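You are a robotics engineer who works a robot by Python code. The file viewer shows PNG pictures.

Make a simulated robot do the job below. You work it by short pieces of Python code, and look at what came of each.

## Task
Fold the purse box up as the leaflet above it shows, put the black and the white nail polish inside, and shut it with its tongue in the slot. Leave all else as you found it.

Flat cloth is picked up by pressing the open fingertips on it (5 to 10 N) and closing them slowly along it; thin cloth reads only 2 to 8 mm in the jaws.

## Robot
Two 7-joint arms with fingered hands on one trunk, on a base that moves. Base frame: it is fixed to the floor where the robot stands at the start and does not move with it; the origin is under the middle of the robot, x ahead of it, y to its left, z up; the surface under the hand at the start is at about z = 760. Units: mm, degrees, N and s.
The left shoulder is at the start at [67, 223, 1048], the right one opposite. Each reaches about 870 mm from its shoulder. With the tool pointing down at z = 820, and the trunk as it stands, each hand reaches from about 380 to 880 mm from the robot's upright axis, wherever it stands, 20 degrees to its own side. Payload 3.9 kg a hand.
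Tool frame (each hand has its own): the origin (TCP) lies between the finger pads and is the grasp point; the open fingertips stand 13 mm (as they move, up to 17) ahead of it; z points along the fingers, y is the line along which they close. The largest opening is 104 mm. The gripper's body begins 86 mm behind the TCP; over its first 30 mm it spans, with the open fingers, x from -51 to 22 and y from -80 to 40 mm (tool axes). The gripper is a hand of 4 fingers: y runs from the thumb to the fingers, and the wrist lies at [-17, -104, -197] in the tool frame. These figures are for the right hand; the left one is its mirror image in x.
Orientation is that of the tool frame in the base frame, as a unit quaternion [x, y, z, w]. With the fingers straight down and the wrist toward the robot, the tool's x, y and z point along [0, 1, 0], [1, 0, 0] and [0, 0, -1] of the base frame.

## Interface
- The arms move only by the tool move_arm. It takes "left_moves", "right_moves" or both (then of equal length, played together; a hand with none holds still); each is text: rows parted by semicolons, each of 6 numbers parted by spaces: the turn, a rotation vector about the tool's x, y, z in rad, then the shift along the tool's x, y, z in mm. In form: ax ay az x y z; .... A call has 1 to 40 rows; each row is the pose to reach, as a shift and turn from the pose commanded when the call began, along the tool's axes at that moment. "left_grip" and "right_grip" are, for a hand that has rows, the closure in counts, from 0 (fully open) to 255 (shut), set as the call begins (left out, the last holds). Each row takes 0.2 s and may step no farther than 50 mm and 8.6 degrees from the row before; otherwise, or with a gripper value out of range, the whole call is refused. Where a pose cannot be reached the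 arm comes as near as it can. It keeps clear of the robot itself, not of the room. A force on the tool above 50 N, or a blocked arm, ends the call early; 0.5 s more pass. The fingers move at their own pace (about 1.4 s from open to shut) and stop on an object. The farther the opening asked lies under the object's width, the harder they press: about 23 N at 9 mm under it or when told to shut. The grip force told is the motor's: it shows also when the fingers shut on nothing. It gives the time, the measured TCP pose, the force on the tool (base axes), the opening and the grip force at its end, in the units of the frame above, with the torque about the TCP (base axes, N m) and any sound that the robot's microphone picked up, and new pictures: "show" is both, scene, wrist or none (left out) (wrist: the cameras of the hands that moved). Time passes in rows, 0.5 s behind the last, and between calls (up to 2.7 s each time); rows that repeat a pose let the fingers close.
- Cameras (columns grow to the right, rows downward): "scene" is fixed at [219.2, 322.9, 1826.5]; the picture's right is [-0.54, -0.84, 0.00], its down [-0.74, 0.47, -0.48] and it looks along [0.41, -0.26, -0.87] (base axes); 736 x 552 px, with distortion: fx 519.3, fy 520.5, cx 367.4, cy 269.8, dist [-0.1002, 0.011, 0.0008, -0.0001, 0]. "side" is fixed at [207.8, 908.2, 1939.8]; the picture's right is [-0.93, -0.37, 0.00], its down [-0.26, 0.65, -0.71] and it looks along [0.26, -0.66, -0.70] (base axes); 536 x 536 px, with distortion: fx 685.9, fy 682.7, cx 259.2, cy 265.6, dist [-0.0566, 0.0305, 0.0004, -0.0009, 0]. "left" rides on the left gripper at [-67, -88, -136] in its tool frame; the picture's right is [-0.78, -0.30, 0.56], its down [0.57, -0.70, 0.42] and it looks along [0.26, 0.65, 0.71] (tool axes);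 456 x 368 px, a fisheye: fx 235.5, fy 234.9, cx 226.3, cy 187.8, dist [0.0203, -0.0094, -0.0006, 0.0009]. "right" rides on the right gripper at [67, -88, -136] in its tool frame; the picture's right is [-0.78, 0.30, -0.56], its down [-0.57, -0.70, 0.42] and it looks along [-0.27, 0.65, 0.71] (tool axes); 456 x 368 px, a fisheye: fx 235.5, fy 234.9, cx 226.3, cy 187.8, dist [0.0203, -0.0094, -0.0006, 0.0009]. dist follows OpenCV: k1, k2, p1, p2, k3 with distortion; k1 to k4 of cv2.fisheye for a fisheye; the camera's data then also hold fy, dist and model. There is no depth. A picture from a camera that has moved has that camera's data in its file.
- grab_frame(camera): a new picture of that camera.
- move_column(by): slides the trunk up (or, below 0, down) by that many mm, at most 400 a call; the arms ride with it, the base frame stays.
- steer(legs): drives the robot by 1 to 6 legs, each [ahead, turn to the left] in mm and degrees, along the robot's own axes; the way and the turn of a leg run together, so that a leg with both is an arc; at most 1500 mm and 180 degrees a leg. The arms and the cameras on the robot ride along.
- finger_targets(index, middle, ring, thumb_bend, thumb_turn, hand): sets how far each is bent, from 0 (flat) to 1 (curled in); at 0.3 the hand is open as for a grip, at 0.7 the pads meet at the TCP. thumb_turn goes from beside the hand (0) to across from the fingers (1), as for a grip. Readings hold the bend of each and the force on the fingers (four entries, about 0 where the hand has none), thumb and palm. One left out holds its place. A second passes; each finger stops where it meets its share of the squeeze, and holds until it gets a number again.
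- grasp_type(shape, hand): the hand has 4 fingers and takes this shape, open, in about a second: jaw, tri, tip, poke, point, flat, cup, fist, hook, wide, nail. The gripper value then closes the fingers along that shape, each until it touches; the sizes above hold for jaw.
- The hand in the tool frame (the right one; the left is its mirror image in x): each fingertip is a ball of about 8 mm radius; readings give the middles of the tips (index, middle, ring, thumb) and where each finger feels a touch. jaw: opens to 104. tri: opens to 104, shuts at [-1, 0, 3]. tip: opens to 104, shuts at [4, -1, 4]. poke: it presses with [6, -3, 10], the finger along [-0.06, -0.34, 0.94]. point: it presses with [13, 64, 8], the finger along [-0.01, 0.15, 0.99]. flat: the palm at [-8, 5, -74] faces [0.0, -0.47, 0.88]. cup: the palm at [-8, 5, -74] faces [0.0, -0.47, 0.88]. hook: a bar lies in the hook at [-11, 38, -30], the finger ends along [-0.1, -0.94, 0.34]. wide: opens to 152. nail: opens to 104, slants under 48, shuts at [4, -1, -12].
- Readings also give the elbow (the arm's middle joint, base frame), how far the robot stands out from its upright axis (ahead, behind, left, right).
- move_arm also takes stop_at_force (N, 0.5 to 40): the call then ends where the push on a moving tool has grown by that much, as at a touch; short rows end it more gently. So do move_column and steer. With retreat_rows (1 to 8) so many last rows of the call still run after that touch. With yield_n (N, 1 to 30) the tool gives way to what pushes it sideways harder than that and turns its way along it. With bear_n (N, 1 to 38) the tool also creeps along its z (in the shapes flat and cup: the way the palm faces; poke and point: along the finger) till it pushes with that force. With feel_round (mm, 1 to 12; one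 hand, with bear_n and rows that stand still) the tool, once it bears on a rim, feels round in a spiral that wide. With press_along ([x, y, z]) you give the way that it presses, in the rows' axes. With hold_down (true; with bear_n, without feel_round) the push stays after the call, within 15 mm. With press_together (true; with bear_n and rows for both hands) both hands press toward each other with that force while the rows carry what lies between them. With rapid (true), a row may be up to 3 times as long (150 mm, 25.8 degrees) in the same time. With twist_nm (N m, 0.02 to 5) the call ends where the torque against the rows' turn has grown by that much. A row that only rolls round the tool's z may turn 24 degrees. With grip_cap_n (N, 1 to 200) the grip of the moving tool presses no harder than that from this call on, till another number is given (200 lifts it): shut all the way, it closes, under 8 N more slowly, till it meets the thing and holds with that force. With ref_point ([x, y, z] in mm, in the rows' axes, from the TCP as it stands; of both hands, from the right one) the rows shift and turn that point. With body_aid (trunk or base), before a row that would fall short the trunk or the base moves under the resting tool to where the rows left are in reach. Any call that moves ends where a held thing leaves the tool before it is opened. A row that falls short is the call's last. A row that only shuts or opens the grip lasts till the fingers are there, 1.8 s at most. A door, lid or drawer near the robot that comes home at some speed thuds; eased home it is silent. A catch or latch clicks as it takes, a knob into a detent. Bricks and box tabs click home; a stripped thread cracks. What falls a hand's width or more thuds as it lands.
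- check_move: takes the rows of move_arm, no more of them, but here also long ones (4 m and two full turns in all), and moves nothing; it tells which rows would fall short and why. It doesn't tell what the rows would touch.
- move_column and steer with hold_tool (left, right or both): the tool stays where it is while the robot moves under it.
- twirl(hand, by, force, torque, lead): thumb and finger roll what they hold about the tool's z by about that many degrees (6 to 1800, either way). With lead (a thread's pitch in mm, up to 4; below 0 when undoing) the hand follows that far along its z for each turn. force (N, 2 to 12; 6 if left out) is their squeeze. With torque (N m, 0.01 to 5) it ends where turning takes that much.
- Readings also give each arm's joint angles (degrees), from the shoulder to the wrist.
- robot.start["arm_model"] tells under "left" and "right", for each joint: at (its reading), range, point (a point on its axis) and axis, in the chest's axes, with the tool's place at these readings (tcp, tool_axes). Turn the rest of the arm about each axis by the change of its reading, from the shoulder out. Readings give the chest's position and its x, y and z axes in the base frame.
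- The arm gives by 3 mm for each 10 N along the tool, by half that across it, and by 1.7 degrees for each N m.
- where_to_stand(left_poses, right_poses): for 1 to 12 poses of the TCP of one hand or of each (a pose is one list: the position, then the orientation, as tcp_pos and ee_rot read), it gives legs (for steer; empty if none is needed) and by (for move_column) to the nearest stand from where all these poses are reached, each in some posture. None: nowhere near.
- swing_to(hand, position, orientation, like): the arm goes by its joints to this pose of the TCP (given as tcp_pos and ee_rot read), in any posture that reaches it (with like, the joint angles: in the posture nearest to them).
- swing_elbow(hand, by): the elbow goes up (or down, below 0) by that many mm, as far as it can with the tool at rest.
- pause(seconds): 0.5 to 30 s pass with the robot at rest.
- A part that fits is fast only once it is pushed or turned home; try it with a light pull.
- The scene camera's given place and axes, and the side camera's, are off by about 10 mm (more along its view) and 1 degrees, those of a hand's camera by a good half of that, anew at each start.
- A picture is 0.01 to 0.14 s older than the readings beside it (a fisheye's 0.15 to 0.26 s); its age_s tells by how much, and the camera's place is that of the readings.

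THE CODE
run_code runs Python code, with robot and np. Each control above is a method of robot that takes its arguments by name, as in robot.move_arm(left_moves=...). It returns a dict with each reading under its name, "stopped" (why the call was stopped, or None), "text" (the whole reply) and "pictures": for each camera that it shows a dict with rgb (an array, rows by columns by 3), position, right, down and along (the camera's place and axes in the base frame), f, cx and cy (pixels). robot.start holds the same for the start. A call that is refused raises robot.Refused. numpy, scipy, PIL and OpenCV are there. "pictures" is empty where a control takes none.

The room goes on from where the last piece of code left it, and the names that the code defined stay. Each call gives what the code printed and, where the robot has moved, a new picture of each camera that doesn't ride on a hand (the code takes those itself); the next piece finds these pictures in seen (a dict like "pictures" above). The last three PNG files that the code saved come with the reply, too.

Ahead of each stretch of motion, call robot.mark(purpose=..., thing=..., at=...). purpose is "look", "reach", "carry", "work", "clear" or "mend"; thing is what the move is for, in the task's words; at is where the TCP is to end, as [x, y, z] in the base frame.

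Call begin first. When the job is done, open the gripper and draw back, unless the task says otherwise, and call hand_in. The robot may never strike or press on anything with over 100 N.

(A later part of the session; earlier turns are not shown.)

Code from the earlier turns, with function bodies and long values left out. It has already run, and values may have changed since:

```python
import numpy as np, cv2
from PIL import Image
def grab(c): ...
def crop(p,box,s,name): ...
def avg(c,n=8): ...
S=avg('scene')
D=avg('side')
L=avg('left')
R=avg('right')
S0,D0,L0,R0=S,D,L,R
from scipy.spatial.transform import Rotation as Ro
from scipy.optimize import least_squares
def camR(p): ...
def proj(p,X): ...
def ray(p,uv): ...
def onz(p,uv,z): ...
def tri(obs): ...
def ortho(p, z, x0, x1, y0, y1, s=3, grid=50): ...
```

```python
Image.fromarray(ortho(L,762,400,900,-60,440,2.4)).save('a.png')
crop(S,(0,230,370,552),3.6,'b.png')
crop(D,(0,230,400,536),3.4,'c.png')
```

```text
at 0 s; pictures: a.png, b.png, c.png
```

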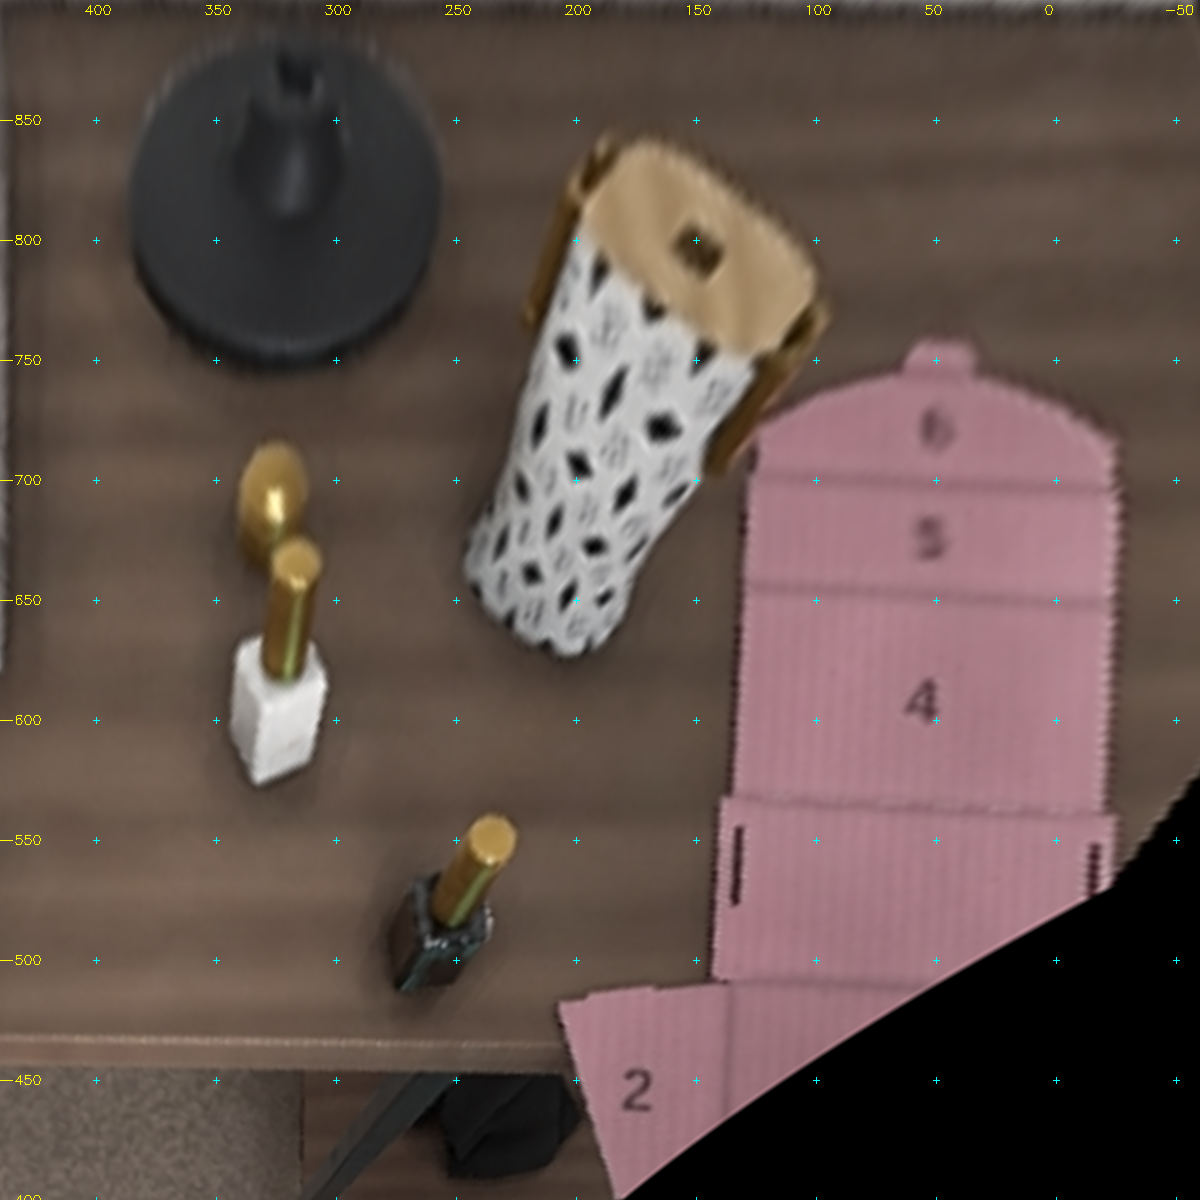

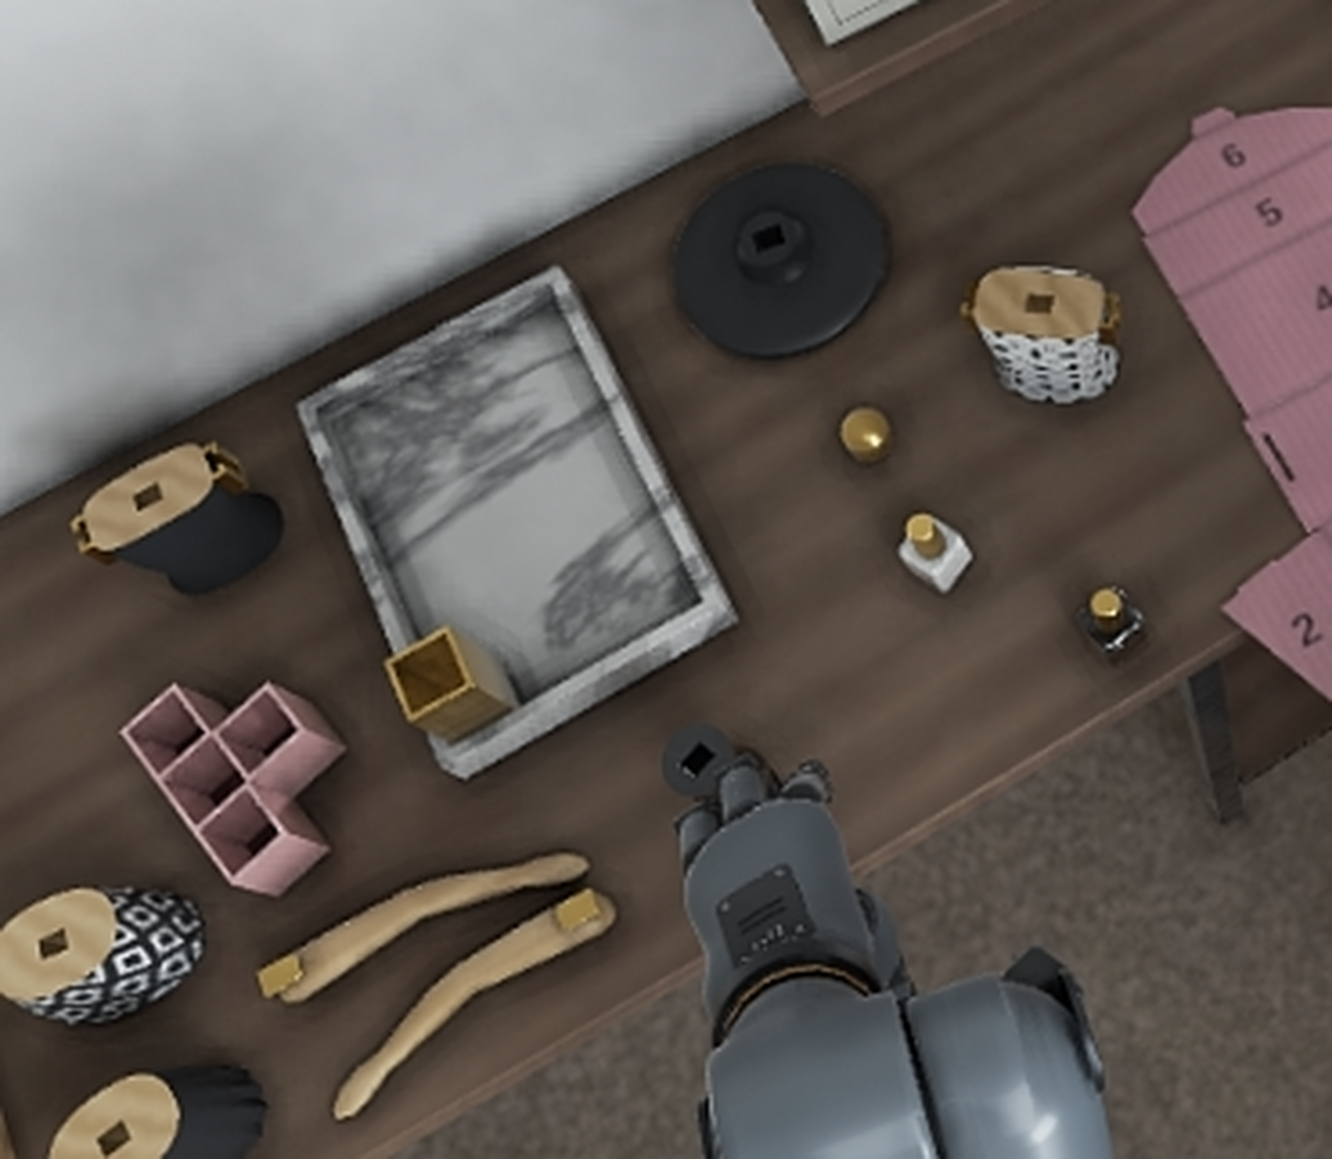

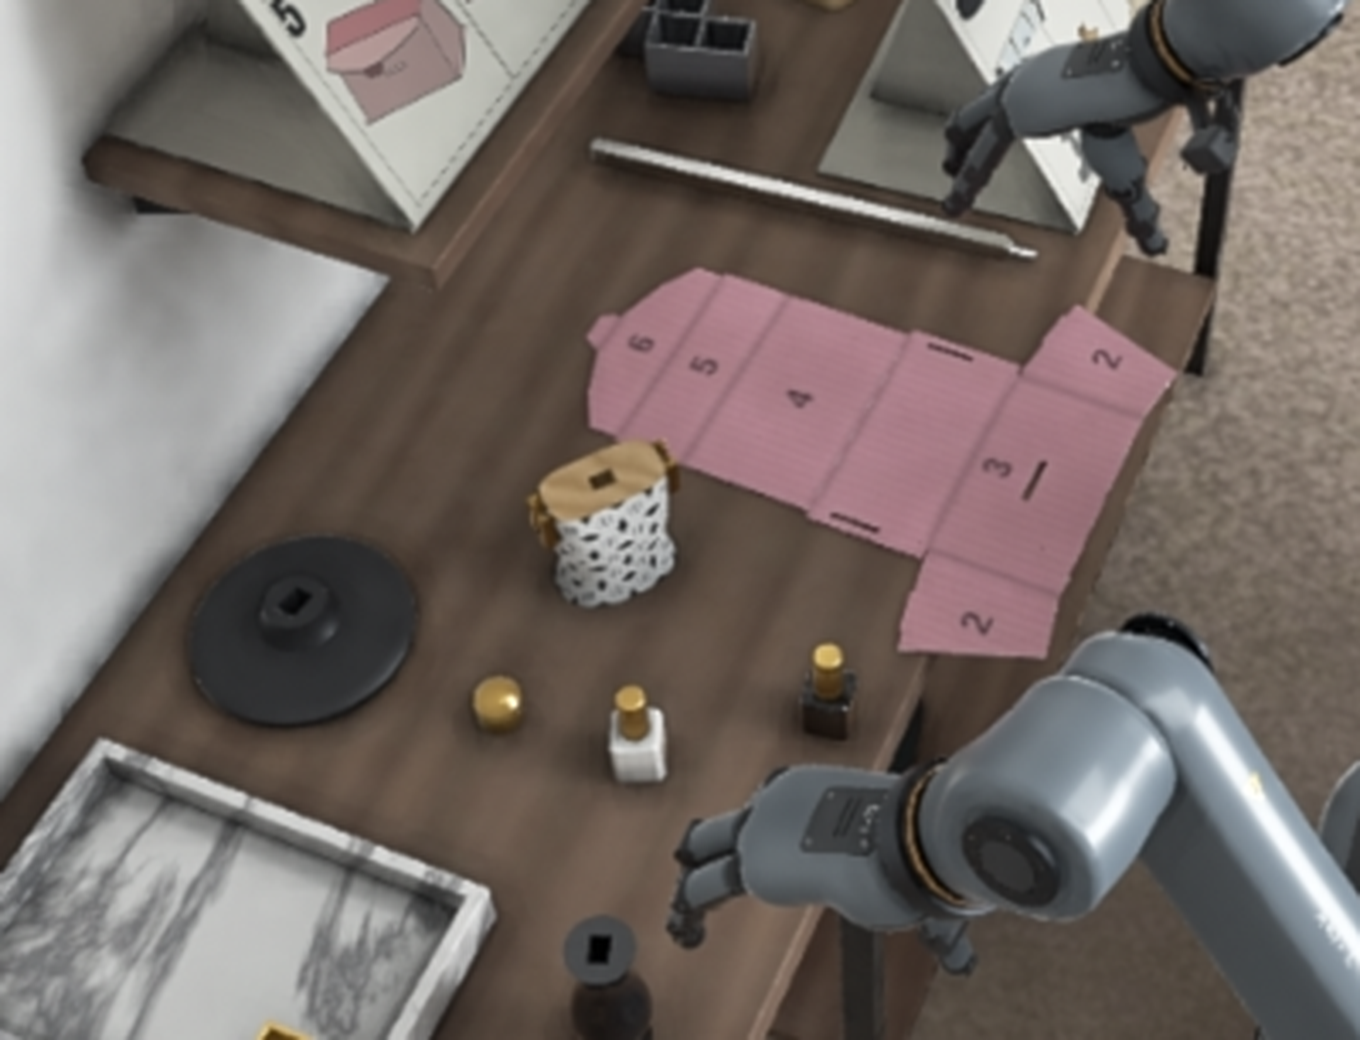

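```python
def o2px(p,o,x1,y1,s=2.4,z=762): return proj(p,[x1-o[1]/s,y1-o[0]/s,z])
cams={'S':S0,'D':D0,'R':R0,'L':L0}
org={'S':(800,340),'D':(800,340),'R':(800,340),'L':(900,440)}
F={ # on-plane
'6':dict(S=(671,138),D=(712,186),R=(717,189),L=(937,428)),
'5':dict(S=(666,253),D=(708,298),R=(712,298),L=(930,539)),
'4':dict(S=(660,421),D=(701,461),R=(706,457),L=(922,700)),
'3':dict(S=(648,759),D=(691,792),R=(693,777)),
'2l':dict(S=(373,826),D=(419,857),R=(430,840),L=(637,1091)),
'2r':dict(D=(954,879),R=(946,863)),
'sl':dict(S=(472,594),D=(517,630),R=(526,620),L=(738,866)),
'sr':dict(S=(837,609),D=(877,646),R=(874,637)),
'sm':dict(S=(646,820),D=(688,852),R=(691,835)),
'cl':dict(S=(290,739),D=(335,771),R=(351,754),L=(559,1003)),
'cl2':dict(S=(354,939),D=(399,968),R=(413,946)),
'cr2':dict(S=(926,961),D=(968,990),R=(961,971)),
'tg':dict(S=(675,49),D=(717,98),R=(724,99),L=(941,340)),
}
G={'hole':dict(S=(297,198),D=(450,248),R=(214,84),L=(698,251)),
'bcap':dict(S=(157,647),D=(290,682),R=(97,630),L=(491,838)),
'wcap':dict(D=(125,454),L=(297,561)),
'ball':dict(D=(50,288),L=(273,503))}
obs=[]
for k,v in {**F,**G}.items():
    for c,o in v.items(): obs.append((k,c,o2px(cams[c],o,*org[c]),0.4))
def cs(u,v): return np.array([u/3.6-.5,230+v/3.6-.5])
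def cd(u,v): return np.array([u/3.4-.5,230+v/3.4-.5])
def ch(u,v): return np.array([u/2.8-.5,v/2.8-.5])
obs+=[('wcap','S',cs(920,527),.5),('wcap','R',ch(129,162),.6),('ball','S',cs(866,434),.6),('ball','R',ch(220,176),.7),
 ('disc','S',cs(768,236),.5),('disc','D',cd(294,600),.5),('disc','L',ch(681,206),.8),('disc','R',ch(348,101),.8),
 ('vase','S',cs(696,761),.5),('vase','D',cd(599,948),.5),
 ('lf','S',cs(828,44),.5),('lf','D',cd(415,231),.5),
 ('lf2','S',np.array([140+1329/4.5-.5,637/4.5-.5]),.7),('lf2','D',np.array([1007/4.5-.5,30+598/4.5-.5]),.7),('lf2','R',ch(1143,308),1),
 ('lf3','S',np.array([140+23/4.5-.5,281/4.5-.5]),.7),('lf3','D',np.array([54/4.5-.5,30+551/4.5-.5]),.7)]
st=robot.start
def tipw(h,i,r=st): return np.array(r[h+'_tcp_pos'])+Ro.from_quat(r[h+'_ee_rot']).apply(r[h+'_fingertips'][i])
fixed=[('D',tipw('right',3),cd(1153,240),1.2),('D',tipw('right',0),cd(955,203),1.2),('D',tipw('left',3),cd(958,958),1.2),('D',tipw('left',0),cd(686,928),1.2),
('R',tipw('right',3),ch(557,855),2.5),('R',tipw('right',0),ch(657,490),2),('L',tipw('left',3),ch(703,875),2.5),('L',tipw('left',0),ch(603,497),2),
('S',tipw('right',0),np.array([230+930/5-.5,230+350/5-.5]),1.5),('S',tipw('left',0),cs(812,778),1.5)]
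def adj(p,d):
    q=dict(p); M=Ro.from_rotvec(d[3:]).apply(camR(p)); q['position']=p['position']+d[:3]; q['right'],q['down'],q['along']=M; return q
names=list(dict.fromkeys(o[0] for o in obs))
X0=np.array([tri([(cams[c],uv) for k,c,uv,w in obs if k==n])[0] for n in names])
sig={'S':(8,1),'D':(8,1),'R':(4,.5),'L':(4,.5)}
def res(v,show=False):
    cc={c:adj(cams[c],v[6*i:6*i+6]) for i,c in enumerate(cams)}
    X=v[25:].reshape(-1,3); r=[]
    for k,c,uv,w in obs:
        e=proj(cc[c],X[names.index(k)])-uv; r+=list(e/w)
        if show and np.abs(e).max()>.7: print(k,c,e)
    for c,P,uv,w in fixed:
        e=proj(cc[c],P)-uv; r+=list(e/w)
        if show: print('fix',c,e)
    for i,c in enumerate(cams): r+=list(v[6*i:6*i+3]/sig[c][0])+list(v[6*i+3:6*i+6]/np.radians(sig[c][1]))
    for k in ('6','5','4','sl','sr','tg','3'): r.append((X[names.index(k),2]-v[24])/.5)
    r.append((v[24]-762)/4)
    return np.array(r)
sol=least_squares(res,np.r_[np.zeros(24),762,X0.ravel()],x_scale='jac')
res(sol.x,True); v=sol.x
for i,c in enumerate(cams): print(c,v[6*i:6*i+3],np.degrees(v[6*i+3:6*i+6]))
print(v[24]); 
for n,x in zip(names,v[25:].reshape(-1,3)): print(n,x)
```

```text
disc L [-1.04 -0.64]
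disc R [1.02 0.34]
lf2 D [-0.74  0.11]
fix D [-0.59  1.78]
fix D [-1.2   1.77]
fix D [-3.12  6.26]
fix D [  9.58 -16.02]
fix R [ 2.26 -2.99]
fix R [-0.27  1.31]
fix L [-5.36 -1.18]
fix L [-1.06  5.74]
fix S [-0.42 -0.34]
fix S [-2.78  0.81]
S [ 11.61 -11.02 -25.33] [-0.5   0.75 -0.83]
D [  3.02 -22.66 -10.98] [ 0.46 -0.37 -0.37]
R [-7.43  1.21 12.23] [ 0.48  0.03 -0.22]
L [ -1.97 -10.39   8.75] [ 0.37 -0.08 -0.05]
770.4535707489011
6 [717.77  43.1  770.51]
5 [671.9   45.52 770.49]
4 [605.07  48.64 770.39]
3 [469.8   54.67 770.44]
2l [443.9  165.98 770.22]
2r [433.22 -51.84 769.88]
sl [536.62 124.82 770.54]
sr [528.64 -21.86 770.36]
sm [445.53  55.57 769.53]
cl [479.84 199.12 771.01]
cl2 [399.09 173.79 769.57]
cr2 [387.73 -58.21 768.44]
tg [754.13  40.67 770.57]
hole [658.88 202.94 852.73]
bcap [499.48 255.56 834.57]
wcap [587.52 318.23 836.28]
ball [673.7  319.08 782.65]
disc [806.16 312.22 803.51]
vase [528.91 465.96 874.  ]
lf [ 714.01  248.65 1088.94]
lf2 [ 708.29 -162.79 1086.27]
lf3 [ 855.94  246.24 1347.69]
at 0 s; pictures: none, as the robot has not moved
```

```python
fixed=[('D',tipw('right',3),cd(1153,240),1.2),('D',tipw('right',0),cd(955,203),1.2),('D',tipw('left',3),cd(958,958),1.2),('D',tipw('left',2),cd(686,928),1.2),
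('R',tipw('right',3),ch(557,855),3),('R',tipw('right',0),ch(657,490),2.5),('L',tipw('left',3),ch(703,875),3),('L',tipw('left',0),ch(603,497),2.5),
('S',tipw('right',0),np.array([230+930/5-.5,230+350/5-.5]),1.5),('S',tipw('left',0),cs(812,778),1.5)]
sol=least_squares(res,np.r_[np.zeros(24),762,X0.ravel()],x_scale='jac',loss='soft_l1',f_scale=2)
res(sol.x,True); v=sol.x
for i,c in enumerate(cams): print(c,v[6*i:6*i+3],np.degrees(v[6*i+3:6*i+6]))
print(v[24]); 
for n,x in zip(names,v[25:].reshape(-1,3)): print(n,x)
cc={c:adj(cams[c],v[6*i:6*i+6]) for i,c in enumerate(cams)}
def overlay(p,pts,box,s,name,rad=None,lines=None):
    im=np.array(Image.fromarray(p['rgb']).crop(box).resize((int((box[2]-box[0])*s),int((box[3]-box[1])*s)),Image.LANCZOS))
    f=lambda P:tuple(np.round((proj(p,P)-box[:2]+.5)*s).astype(int).tolist())
    for P in pts:
        cv2.drawMarker(im,f(P),(0,255,0),cv2.MARKER_CROSS,8,1)
        if rad: cv2.circle(im,f(P),int(rad*p['f']/np.linalg.norm(np.array(P)-p['position'])*s),(0,255,0),1)
    for ln in (lines or []):
        ln=np.array(ln,float)
        for a,b in zip(ln[:-1],ln[1:]):
            q=[f(a+(b-a)*t) for t in np.linspace(0,1,8)]
            for m,n in zip(q[:-1],q[1:]): cv2.line(im,m,n,(0,255,255),1,cv2.LINE_AA)
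    if name: Image.fromarray(im).save(name)
    return im
tips=[tipw(h,i) for h in('left','right') for i in range(4)]
overlay(cc['D'],tips,(170,230,370,536),4,'a.png',8)
overlay(cc['R'],tips[4:],(150,100,350,340),4,'b.png',8)
overlay(cc['L'],tips[:4],(100,100,300,340),4,'c.png',8);
```

```text
disc L [-1.08 -0.54]
disc R [1.   0.37]
fix D [0.58 0.58]
fix D [1.01 0.73]
fix D [-0.37 -1.04]
fix D [1.68 1.05]
fix R [ 2.67 -1.31]
fix R [0.76 0.21]
fix L [-3.67 -3.02]
fix L [-0.65  0.13]
fix S [0.48 0.7 ]
fix S [ 0.38 -0.38]
S [  8.91  -5.61 -14.63] [-0.6   0.68 -0.73]
D [ 1.26  4.19 -1.1 ] [ 0.02 -0.34 -0.35]
R [-5.6   0.91  8.31] [ 0.21  0.06 -0.18]
L [-1.08 -5.18  2.81] [ 0.22 -0.06  0.07]
759.3640688510291
6 [727.52  41.38 759.38]
5 [680.6   43.81 759.37]
4 [612.24  46.93 759.27]
3 [473.84  52.93 759.36]
2l [447.28 166.75 758.74]
2r [436.3  -55.74 760.2 ]
sl [542.05 124.82 759.36]
sr [534.22 -25.42 759.32]
sm [448.99  53.84 758.54]
cl [484.   200.65 759.38]
cl2 [401.42 174.74 757.82]
cr2 [389.89 -62.13 759.04]
tg [764.72  38.94 759.44]
hole [667.2  205.11 842.63]
bcap [504.01 258.61 824.08]
wcap [594.19 322.83 825.19]
ball [682.35 323.66 770.28]
disc [817.92 316.95 791.61]
vase [534.64 474.15 860.75]
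lf [ 725.51  251.86 1080.85]
lf2 [ 717.95 -167.87 1083.39]
lf3 [ 873.06  249.94 1345.24]
at 0 s; pictures: a.png, b.png, c.png
```

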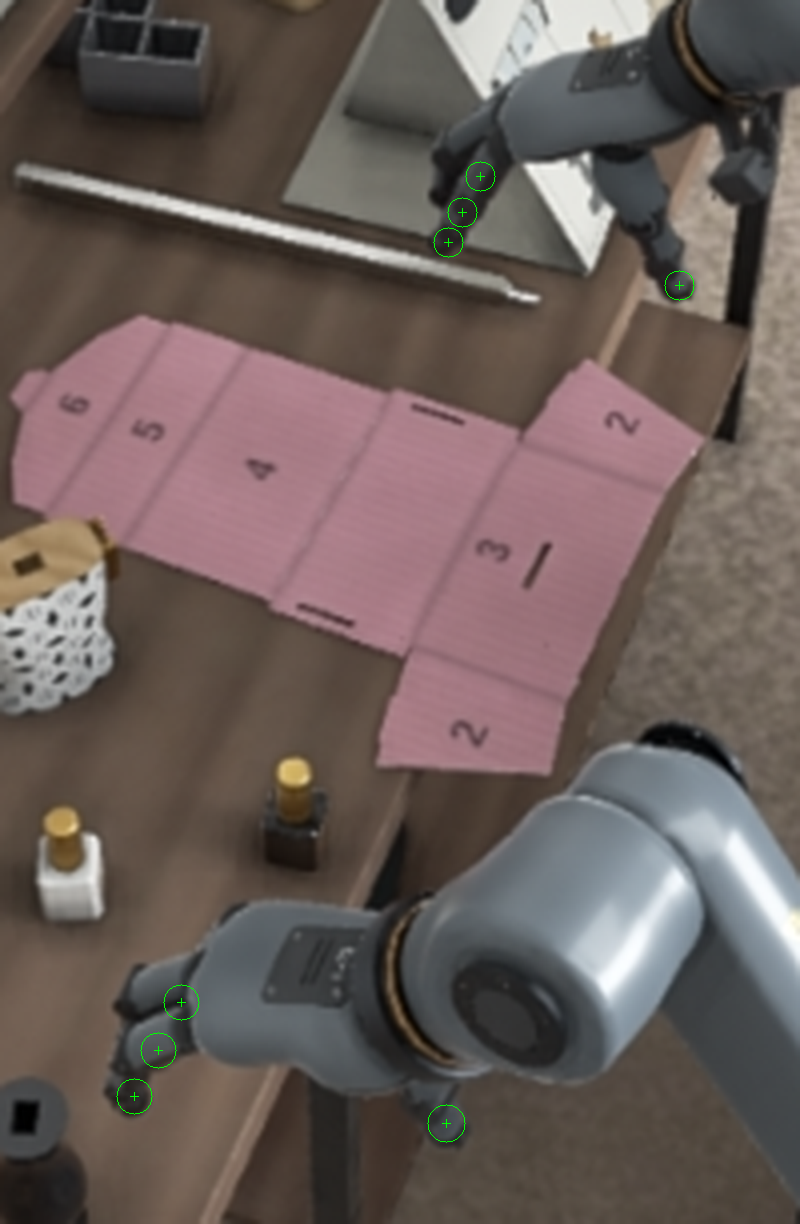

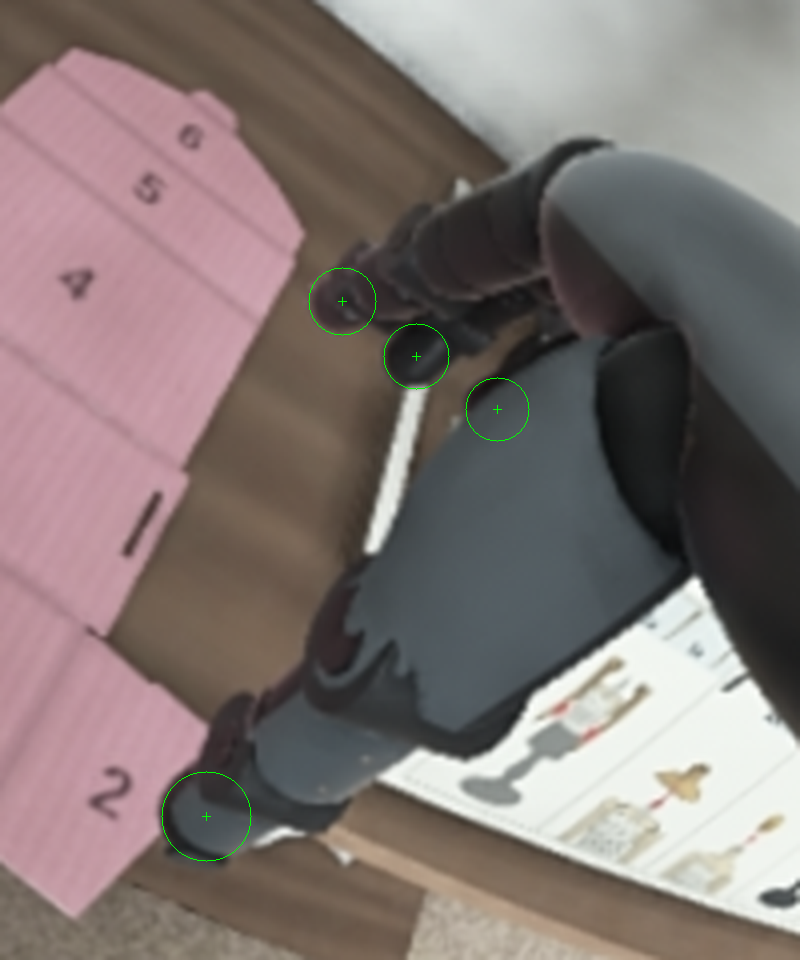

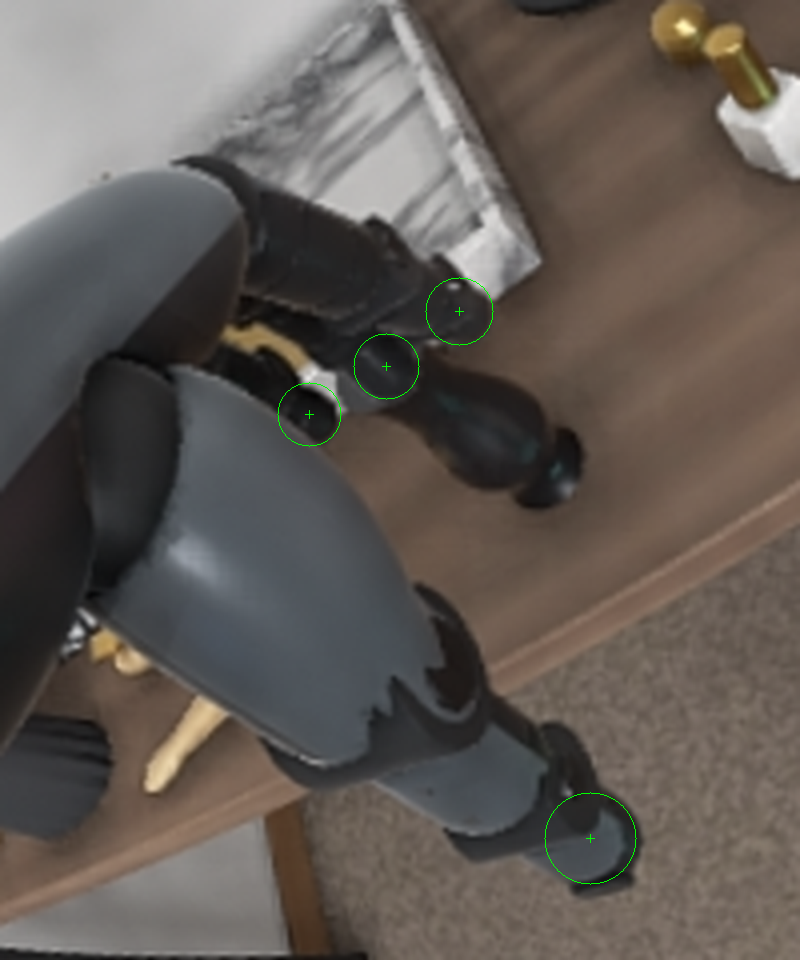

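```python
def planeview(p,O,eu,ev,u0,u1,v0,v1,s=4,grid=10,lab=20):
    # picture: up=+u, left=+v
    us=u1-(np.arange(int((u1-u0)*s))+.5)/s; vs=v1-(np.arange(int((v1-v0)*s))+.5)/s
    X=np.array(O)+us[:,None,None]*np.array(eu)+vs[None,:,None]*np.array(ev)
    uv=proj(p,X).astype(np.float32)
    im=cv2.remap(p['rgb'],uv[...,0],uv[...,1],cv2.INTER_CUBIC)
    if grid:
        for u in range(int(np.ceil(u0/grid)*grid),int(u1),grid):
            r=int((u1-u)*s)
            if u%lab==0: cv2.putText(im,str(u),(2,r+4),0,.4,(255,255,0),1)
            for w in range(int(np.ceil(v0/grid)*grid),int(v1),grid):
                c=int((v1-w)*s); cv2.circle(im,(c,r),1,(0,255,255),-1)
        for w in range(int(np.ceil(v0/lab)*lab),int(v1),lab):
            c=int((v1-w)*s); cv2.putText(im,str(w),(c-10,12),0,.4,(255,255,0),1)
    return im
yaw=np.radians(-2.7); eu=np.array([np.cos(yaw),np.sin(yaw),0]); ev=np.array([-np.sin(yaw),np.cos(yaw),0])
O=np.array([489.5,52.0,759.4])
Image.fromarray(planeview(cc['R'],O,eu,ev,-110,290,-160,160,3.3)).save('a.png')
Image.fromarray(planeview(cc['D'],O,eu,ev,-110,290,-160,160,3.3)).save('b.png')
P=dict(zip(names,v[25:].reshape(-1,3)))
a=P['lf3']-P['lf']; b=P['lf']-P['lf2']; print(np.linalg.norm(a),np.linalg.norm(b))
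im1=planeview(cc['S'],P['lf2'],a/np.linalg.norm(a),b/np.linalg.norm(b),0,300,0,420,3.6,0)
Image.fromarray(im1).save('c.png')
```

```text
302.7769148018947 419.80563407517593
at 0 s; pictures: a.png, b.png, c.png
```

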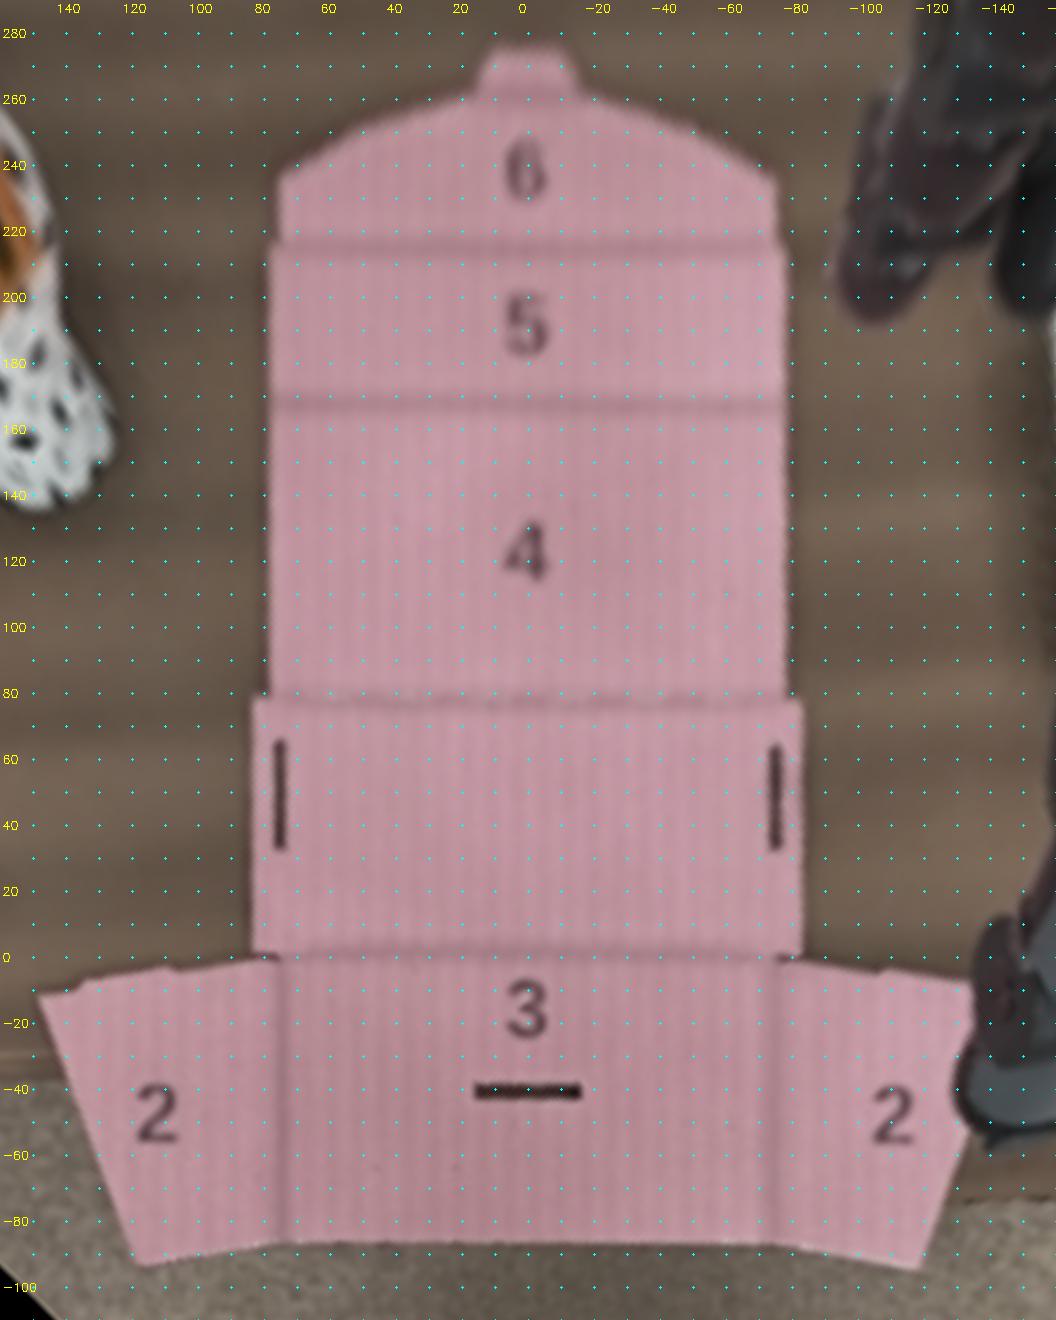

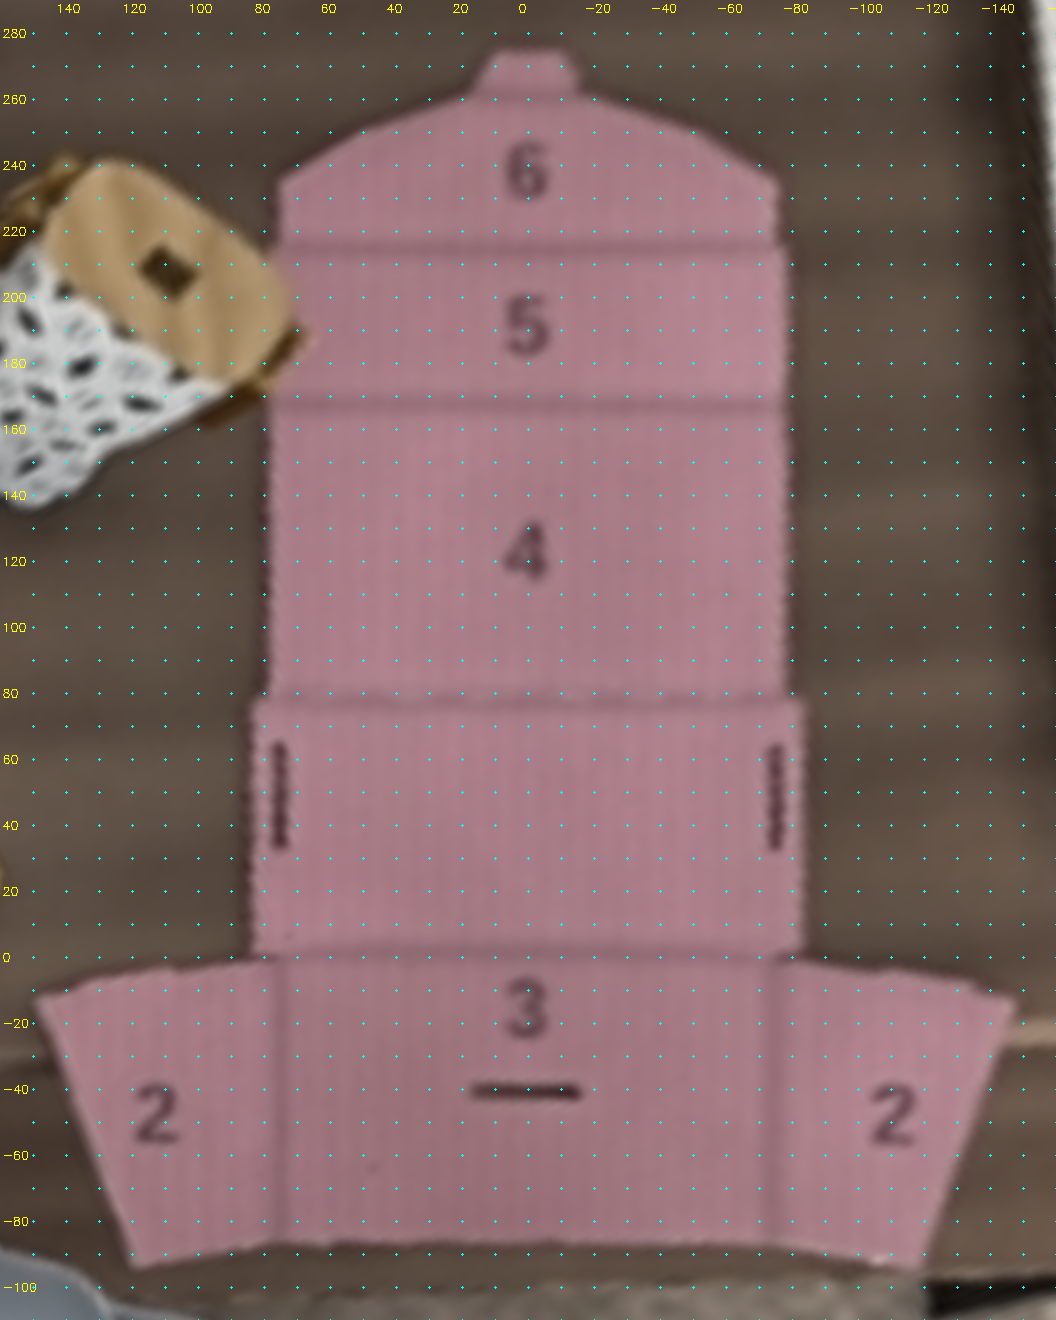

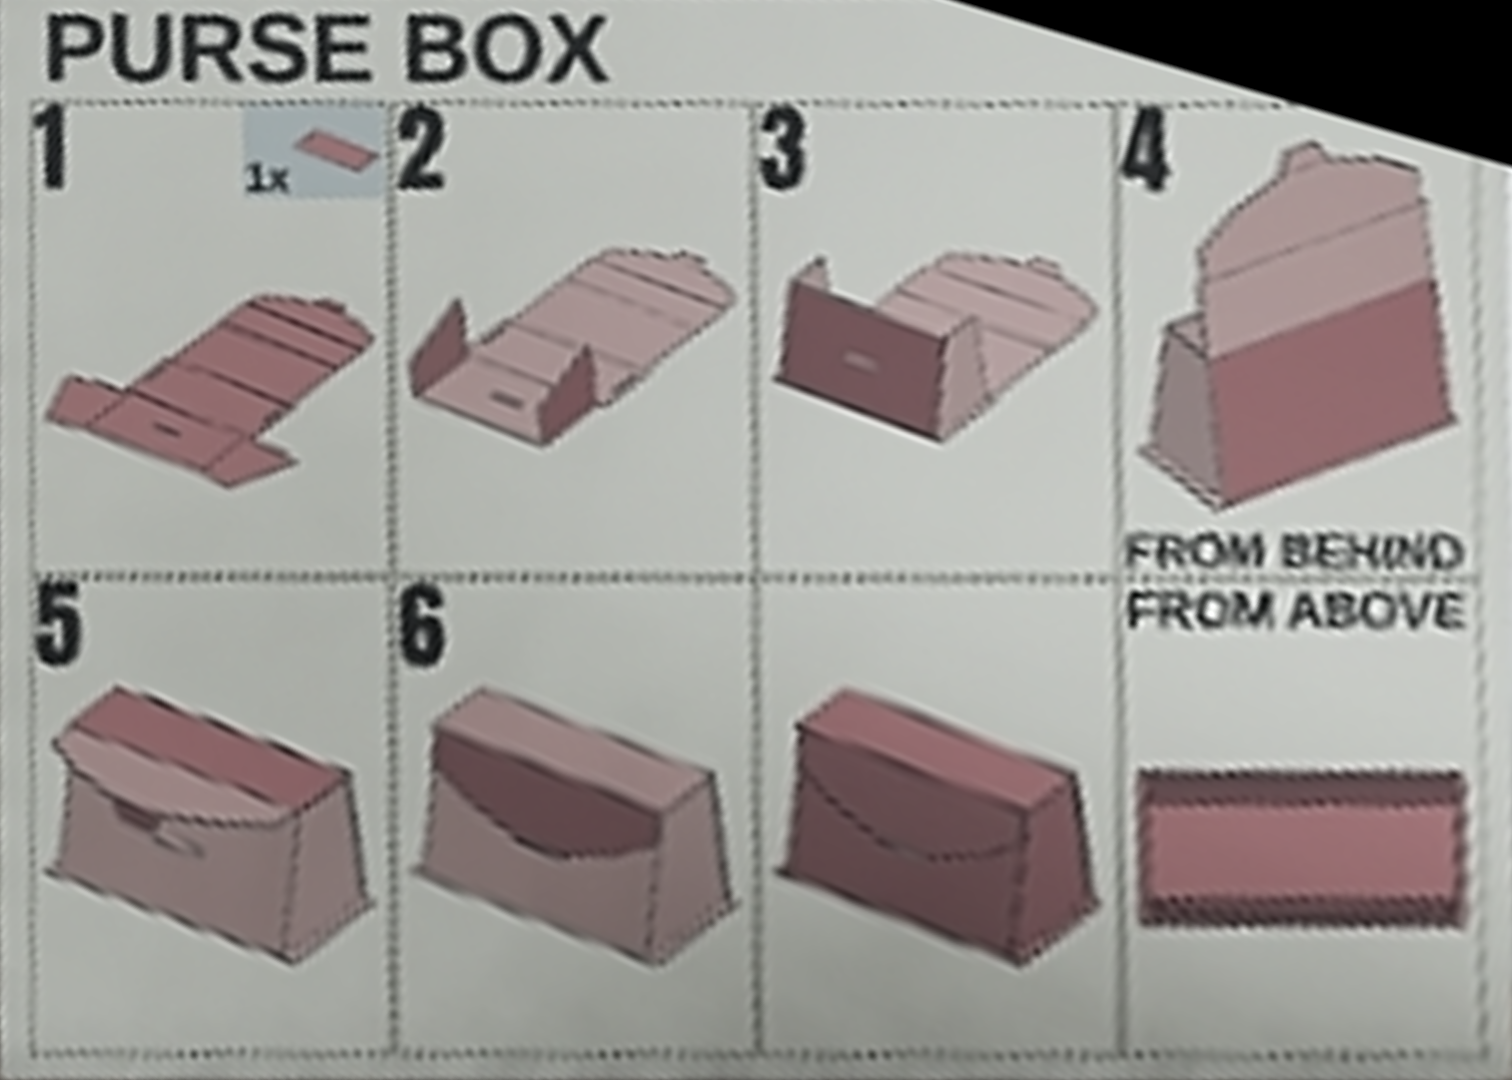

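```python
from scipy.spatial.transform import Slerp
from scipy.interpolate import PchipInterpolator, CubicSpline
last=dict(robot.start)
def meas(h,r=None):
    r=r or last; return np.array(r[h+'_tcp_pos'],float),Ro.from_quat(r[h+'_ee_rot'])
cmd={h:meas(h) for h in('left','right')}
R0_=Ro.from_matrix(np.array([[0,1,0],[1,0,0],[0,0,-1.]]).T)
def ori(az=0,tilt=0,roll=0):
    # az: azimuth of tool y; tilt>0: tool z leans forward (along az); roll about the forward line
    return Ro.from_euler('z',az,degrees=True)*Ro.from_euler('x',roll,degrees=True)*Ro.from_euler('y',-tilt,degrees=True)*R0_
def rows(h,poses):
    p0,r0=cmd[h]; out=[]
    for p,r in poses:
        out.append(' '.join('%.4f'%x for x in (r0.inv()*r).as_rotvec())+' '+' '.join('%.2f'%x for x in r0.inv().apply(p-p0)))
    return '; '.join(out)
def path(keys,n=None,step=32,astep=6.5,ease=True):
    # smooth path through key poses
    Pp=np.array([k[0] for k in keys],float); Rr=Ro.concatenate([k[1] for k in keys])
    d=[max(np.linalg.norm(Pp[i+1]-Pp[i])/step,np.degrees((Rr[i].inv()*Rr[i+1]).magnitude())/astep,1e-3) for i in range(len(keys)-1)]
    t=np.r_[0,np.cumsum(d)]
    if n is None: n=int(np.ceil(t[-1]*(1.25 if ease else 1)))
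    n=max(n,1)
    s=np.arange(1,n+1)/n
    if ease: s=s-0.25*np.sin(2*np.pi*s)/(2*np.pi)*2
    s=np.clip(s,0,1)*t[-1]
    f=PchipInterpolator(t,Pp) if len(keys)>2 else (lambda x:Pp[0]+(Pp[1]-Pp[0])*x/t[-1])
    sl=Slerp(t,Rr)
    return [(np.array(f(x)),sl(x)) for x in s]
def brief(r,hs=('left','right')):
    print('t',r['time_s'],'stopped:',r['stopped'])
    for h in hs:
        p,q=meas(h,r); print(h,'p',p,'dp',p-cmd[h][0],'dang %.1f'%np.degrees((cmd[h][1].inv()*q).magnitude()),'F',r[h+'_wrist_force'],'ff',r[h+'_finger forces'],'w',r[h+'_grip_width'],'J',r[h+'_joint angles'])
    known=set(robot.start)
    ex={k:v for k,v in r.items() if k not in known}
    if ex: print(ex)
def upd(r):
    global last; last=dict(last); last.update({k:v for k,v in r.items()}); return r
def go(left=None,right=None,quiet=False,**kw):
    a={}
    if left and right:
        n=max(len(left),len(right)); left=left+[left[-1]]*(n-len(left)); right=right+[right[-1]]*(n-len(right))
    if left: a['left_moves']=rows('left',left)
    if right: a['right_moves']=rows('right',right)
    r=upd(robot.move_arm(**a,**kw))
    for h,ps in(('left',left),('right',right)):
        if ps: cmd[h]=meas(h,r) if (r['stopped'] or 'bear_n' in kw or 'yield_n' in kw) else ps[-1]
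    if not quiet: brief(r,[h for h,ps in(('left',left),('right',right)) if ps])
    return r
def chk(left=None,right=None):
    a={}
    if left and right:
        n=max(len(left),len(right)); left=left+[left[-1]]*(n-len(left)); right=right+[right[-1]]*(n-len(right))
    if left: a['left_moves']=rows('left',left)
    if right: a['right_moves']=rows('right',right)
    r=robot.check_move(**a); print(r['text']); return r
AM=robot.start['arm_model']
def fk(h,q):
    m=AM[h]; Rm=np.eye(3); t=np.zeros(3); pts=[]
    for i in range(7):
        a=np.array(m['axis'][i]); a/=np.linalg.norm(a); p=np.array(m['point'][i]); pts.append(Rm@p+t)
        Ri=Ro.from_rotvec(a*np.radians(q[i]-m['at'][i])).as_matrix()
        t=Rm@(p-Ri@p)+t; Rm=Rm@Ri
    c=np.array(last['chest position'])
    return Rm@np.array(m['tcp'])+t+c, Ro.from_matrix(Rm@np.array(m['tool_axes']).T), np.array(pts)+c
def ik(h,pose,q0):
    rg=np.array(AM[h]['range']); q0=np.clip(q0,rg[:,0]+1e-3,rg[:,1]-1e-3)
    def f(q):
        p,r,_=fk(h,q); return np.r_[p-pose[0],(r*pose[1].inv()).as_rotvec()*300,(q-q0)*.05]
    s=least_squares(f,q0,bounds=(rg[:,0],rg[:,1])); return s.x,np.linalg.norm(s.fun[:6])
def preview(h,poses,every=4,q=None):
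    q=np.array(last[h+'_joint angles'] if q is None else q,float)
    for i,ps in enumerate(poses):
        q,e=ik(h,ps,q)
        if i%every==0 or i==len(poses)-1:
            pts=fk(h,q)[2]; print(i,np.round(q),'err %.1f'%e,'elb',np.round(pts[3]),'wr',np.round(pts[5]))
    return q
Z=np.array([0,0,1.])
def B(u,v,w=0): return O+u*eu+v*ev+w*Z
def at(tip,tiptool,r): return (np.array(tip,float)-r.apply(tiptool),r)
TIPF={'left':np.array([-13,103,-36.]),'right':np.array([13,103,-36.])}
POKE={'left':np.array([-6.5,-0.3,2.5]),'right':np.array([6.5,-0.3,2.5])}
rl=ori(-50,15); rr=ori(45,0)
pl=path([cmd['left'],at(B(-95,200,70),TIPF['left'],ori(-35,8)),at(B(-90,165,-18),TIPF['left'],rl),at(B(-55,115,-18),TIPF['left'],rl)])
pr=path([cmd['right'],at(B(-10,-20,25),POKE['right'],rr)])
chk(pl,pr); preview('left',pl); preview('right',pr)
```

```text
left hand would fall short: row 3, 4, 5, 6, 7, 8, 9 (row 3: joint 4 at its end (1 is at the shoulder); short by 7.0 mm and 1.0 degrees; another posture of the arm reaches the last pose; with body_aid the robot looks for a place from which the rows are in reach)
left fingertips at the last pose, as now bent (base frame): [[418.0, 195.0, 693.0], [436.0, 209.0, 692.0], [454.0, 225.0, 696.0], [353.0, 292.0, 664.0]]
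right fingertips at the last pose, as now bent (base frame): [[517.0, 79.0, 784.0], [534.0, 64.0, 783.0], [551.0, 46.0, 787.0], [442.0, -14.0, 786.0]]
0 [-12.  47.  36. 138.  61. -96.  13.] err 0.0 elb [ 41. 448. 865.] wr [ 308.  446. 1095.]
4 [-66.  70.  56. 144.  88. -47.   3.] err 23.6 elb [ -82.  478. 1058.] wr [ 269.  442. 1039.]
8 [-65.  72.  30. 144.  89. -28. -31.] err 0.0 elb [ -76.  481. 1045.] wr [243. 417. 909.]
12 [-38.  74.   3. 133.  93. -28. -43.] err 0.0 elb [-17. 495. 987.] wr [291. 401. 843.]
14 [-31.  73.  -5. 134.  81. -27. -32.] err 0.0 elb [  1. 495. 969.] wr [307. 374. 843.]
0 [  79.   54.  -55.  119. -118.   94. -106.] err 0.0 elb [ 337. -372. 1077.] wr [ 361.  -33. 1119.]
4 [  70.   54.  -60.  117. -121.   72. -128.] err 0.0 elb [ 325. -388. 1038.] wr [ 389.  -51. 1044.]
8 [  64.   52.  -65.  109. -117.   56. -152.] err 0.0 elb [ 323. -385. 1008.] wr [421. -58. 984.]
at 0 s; pictures: scene, side
```

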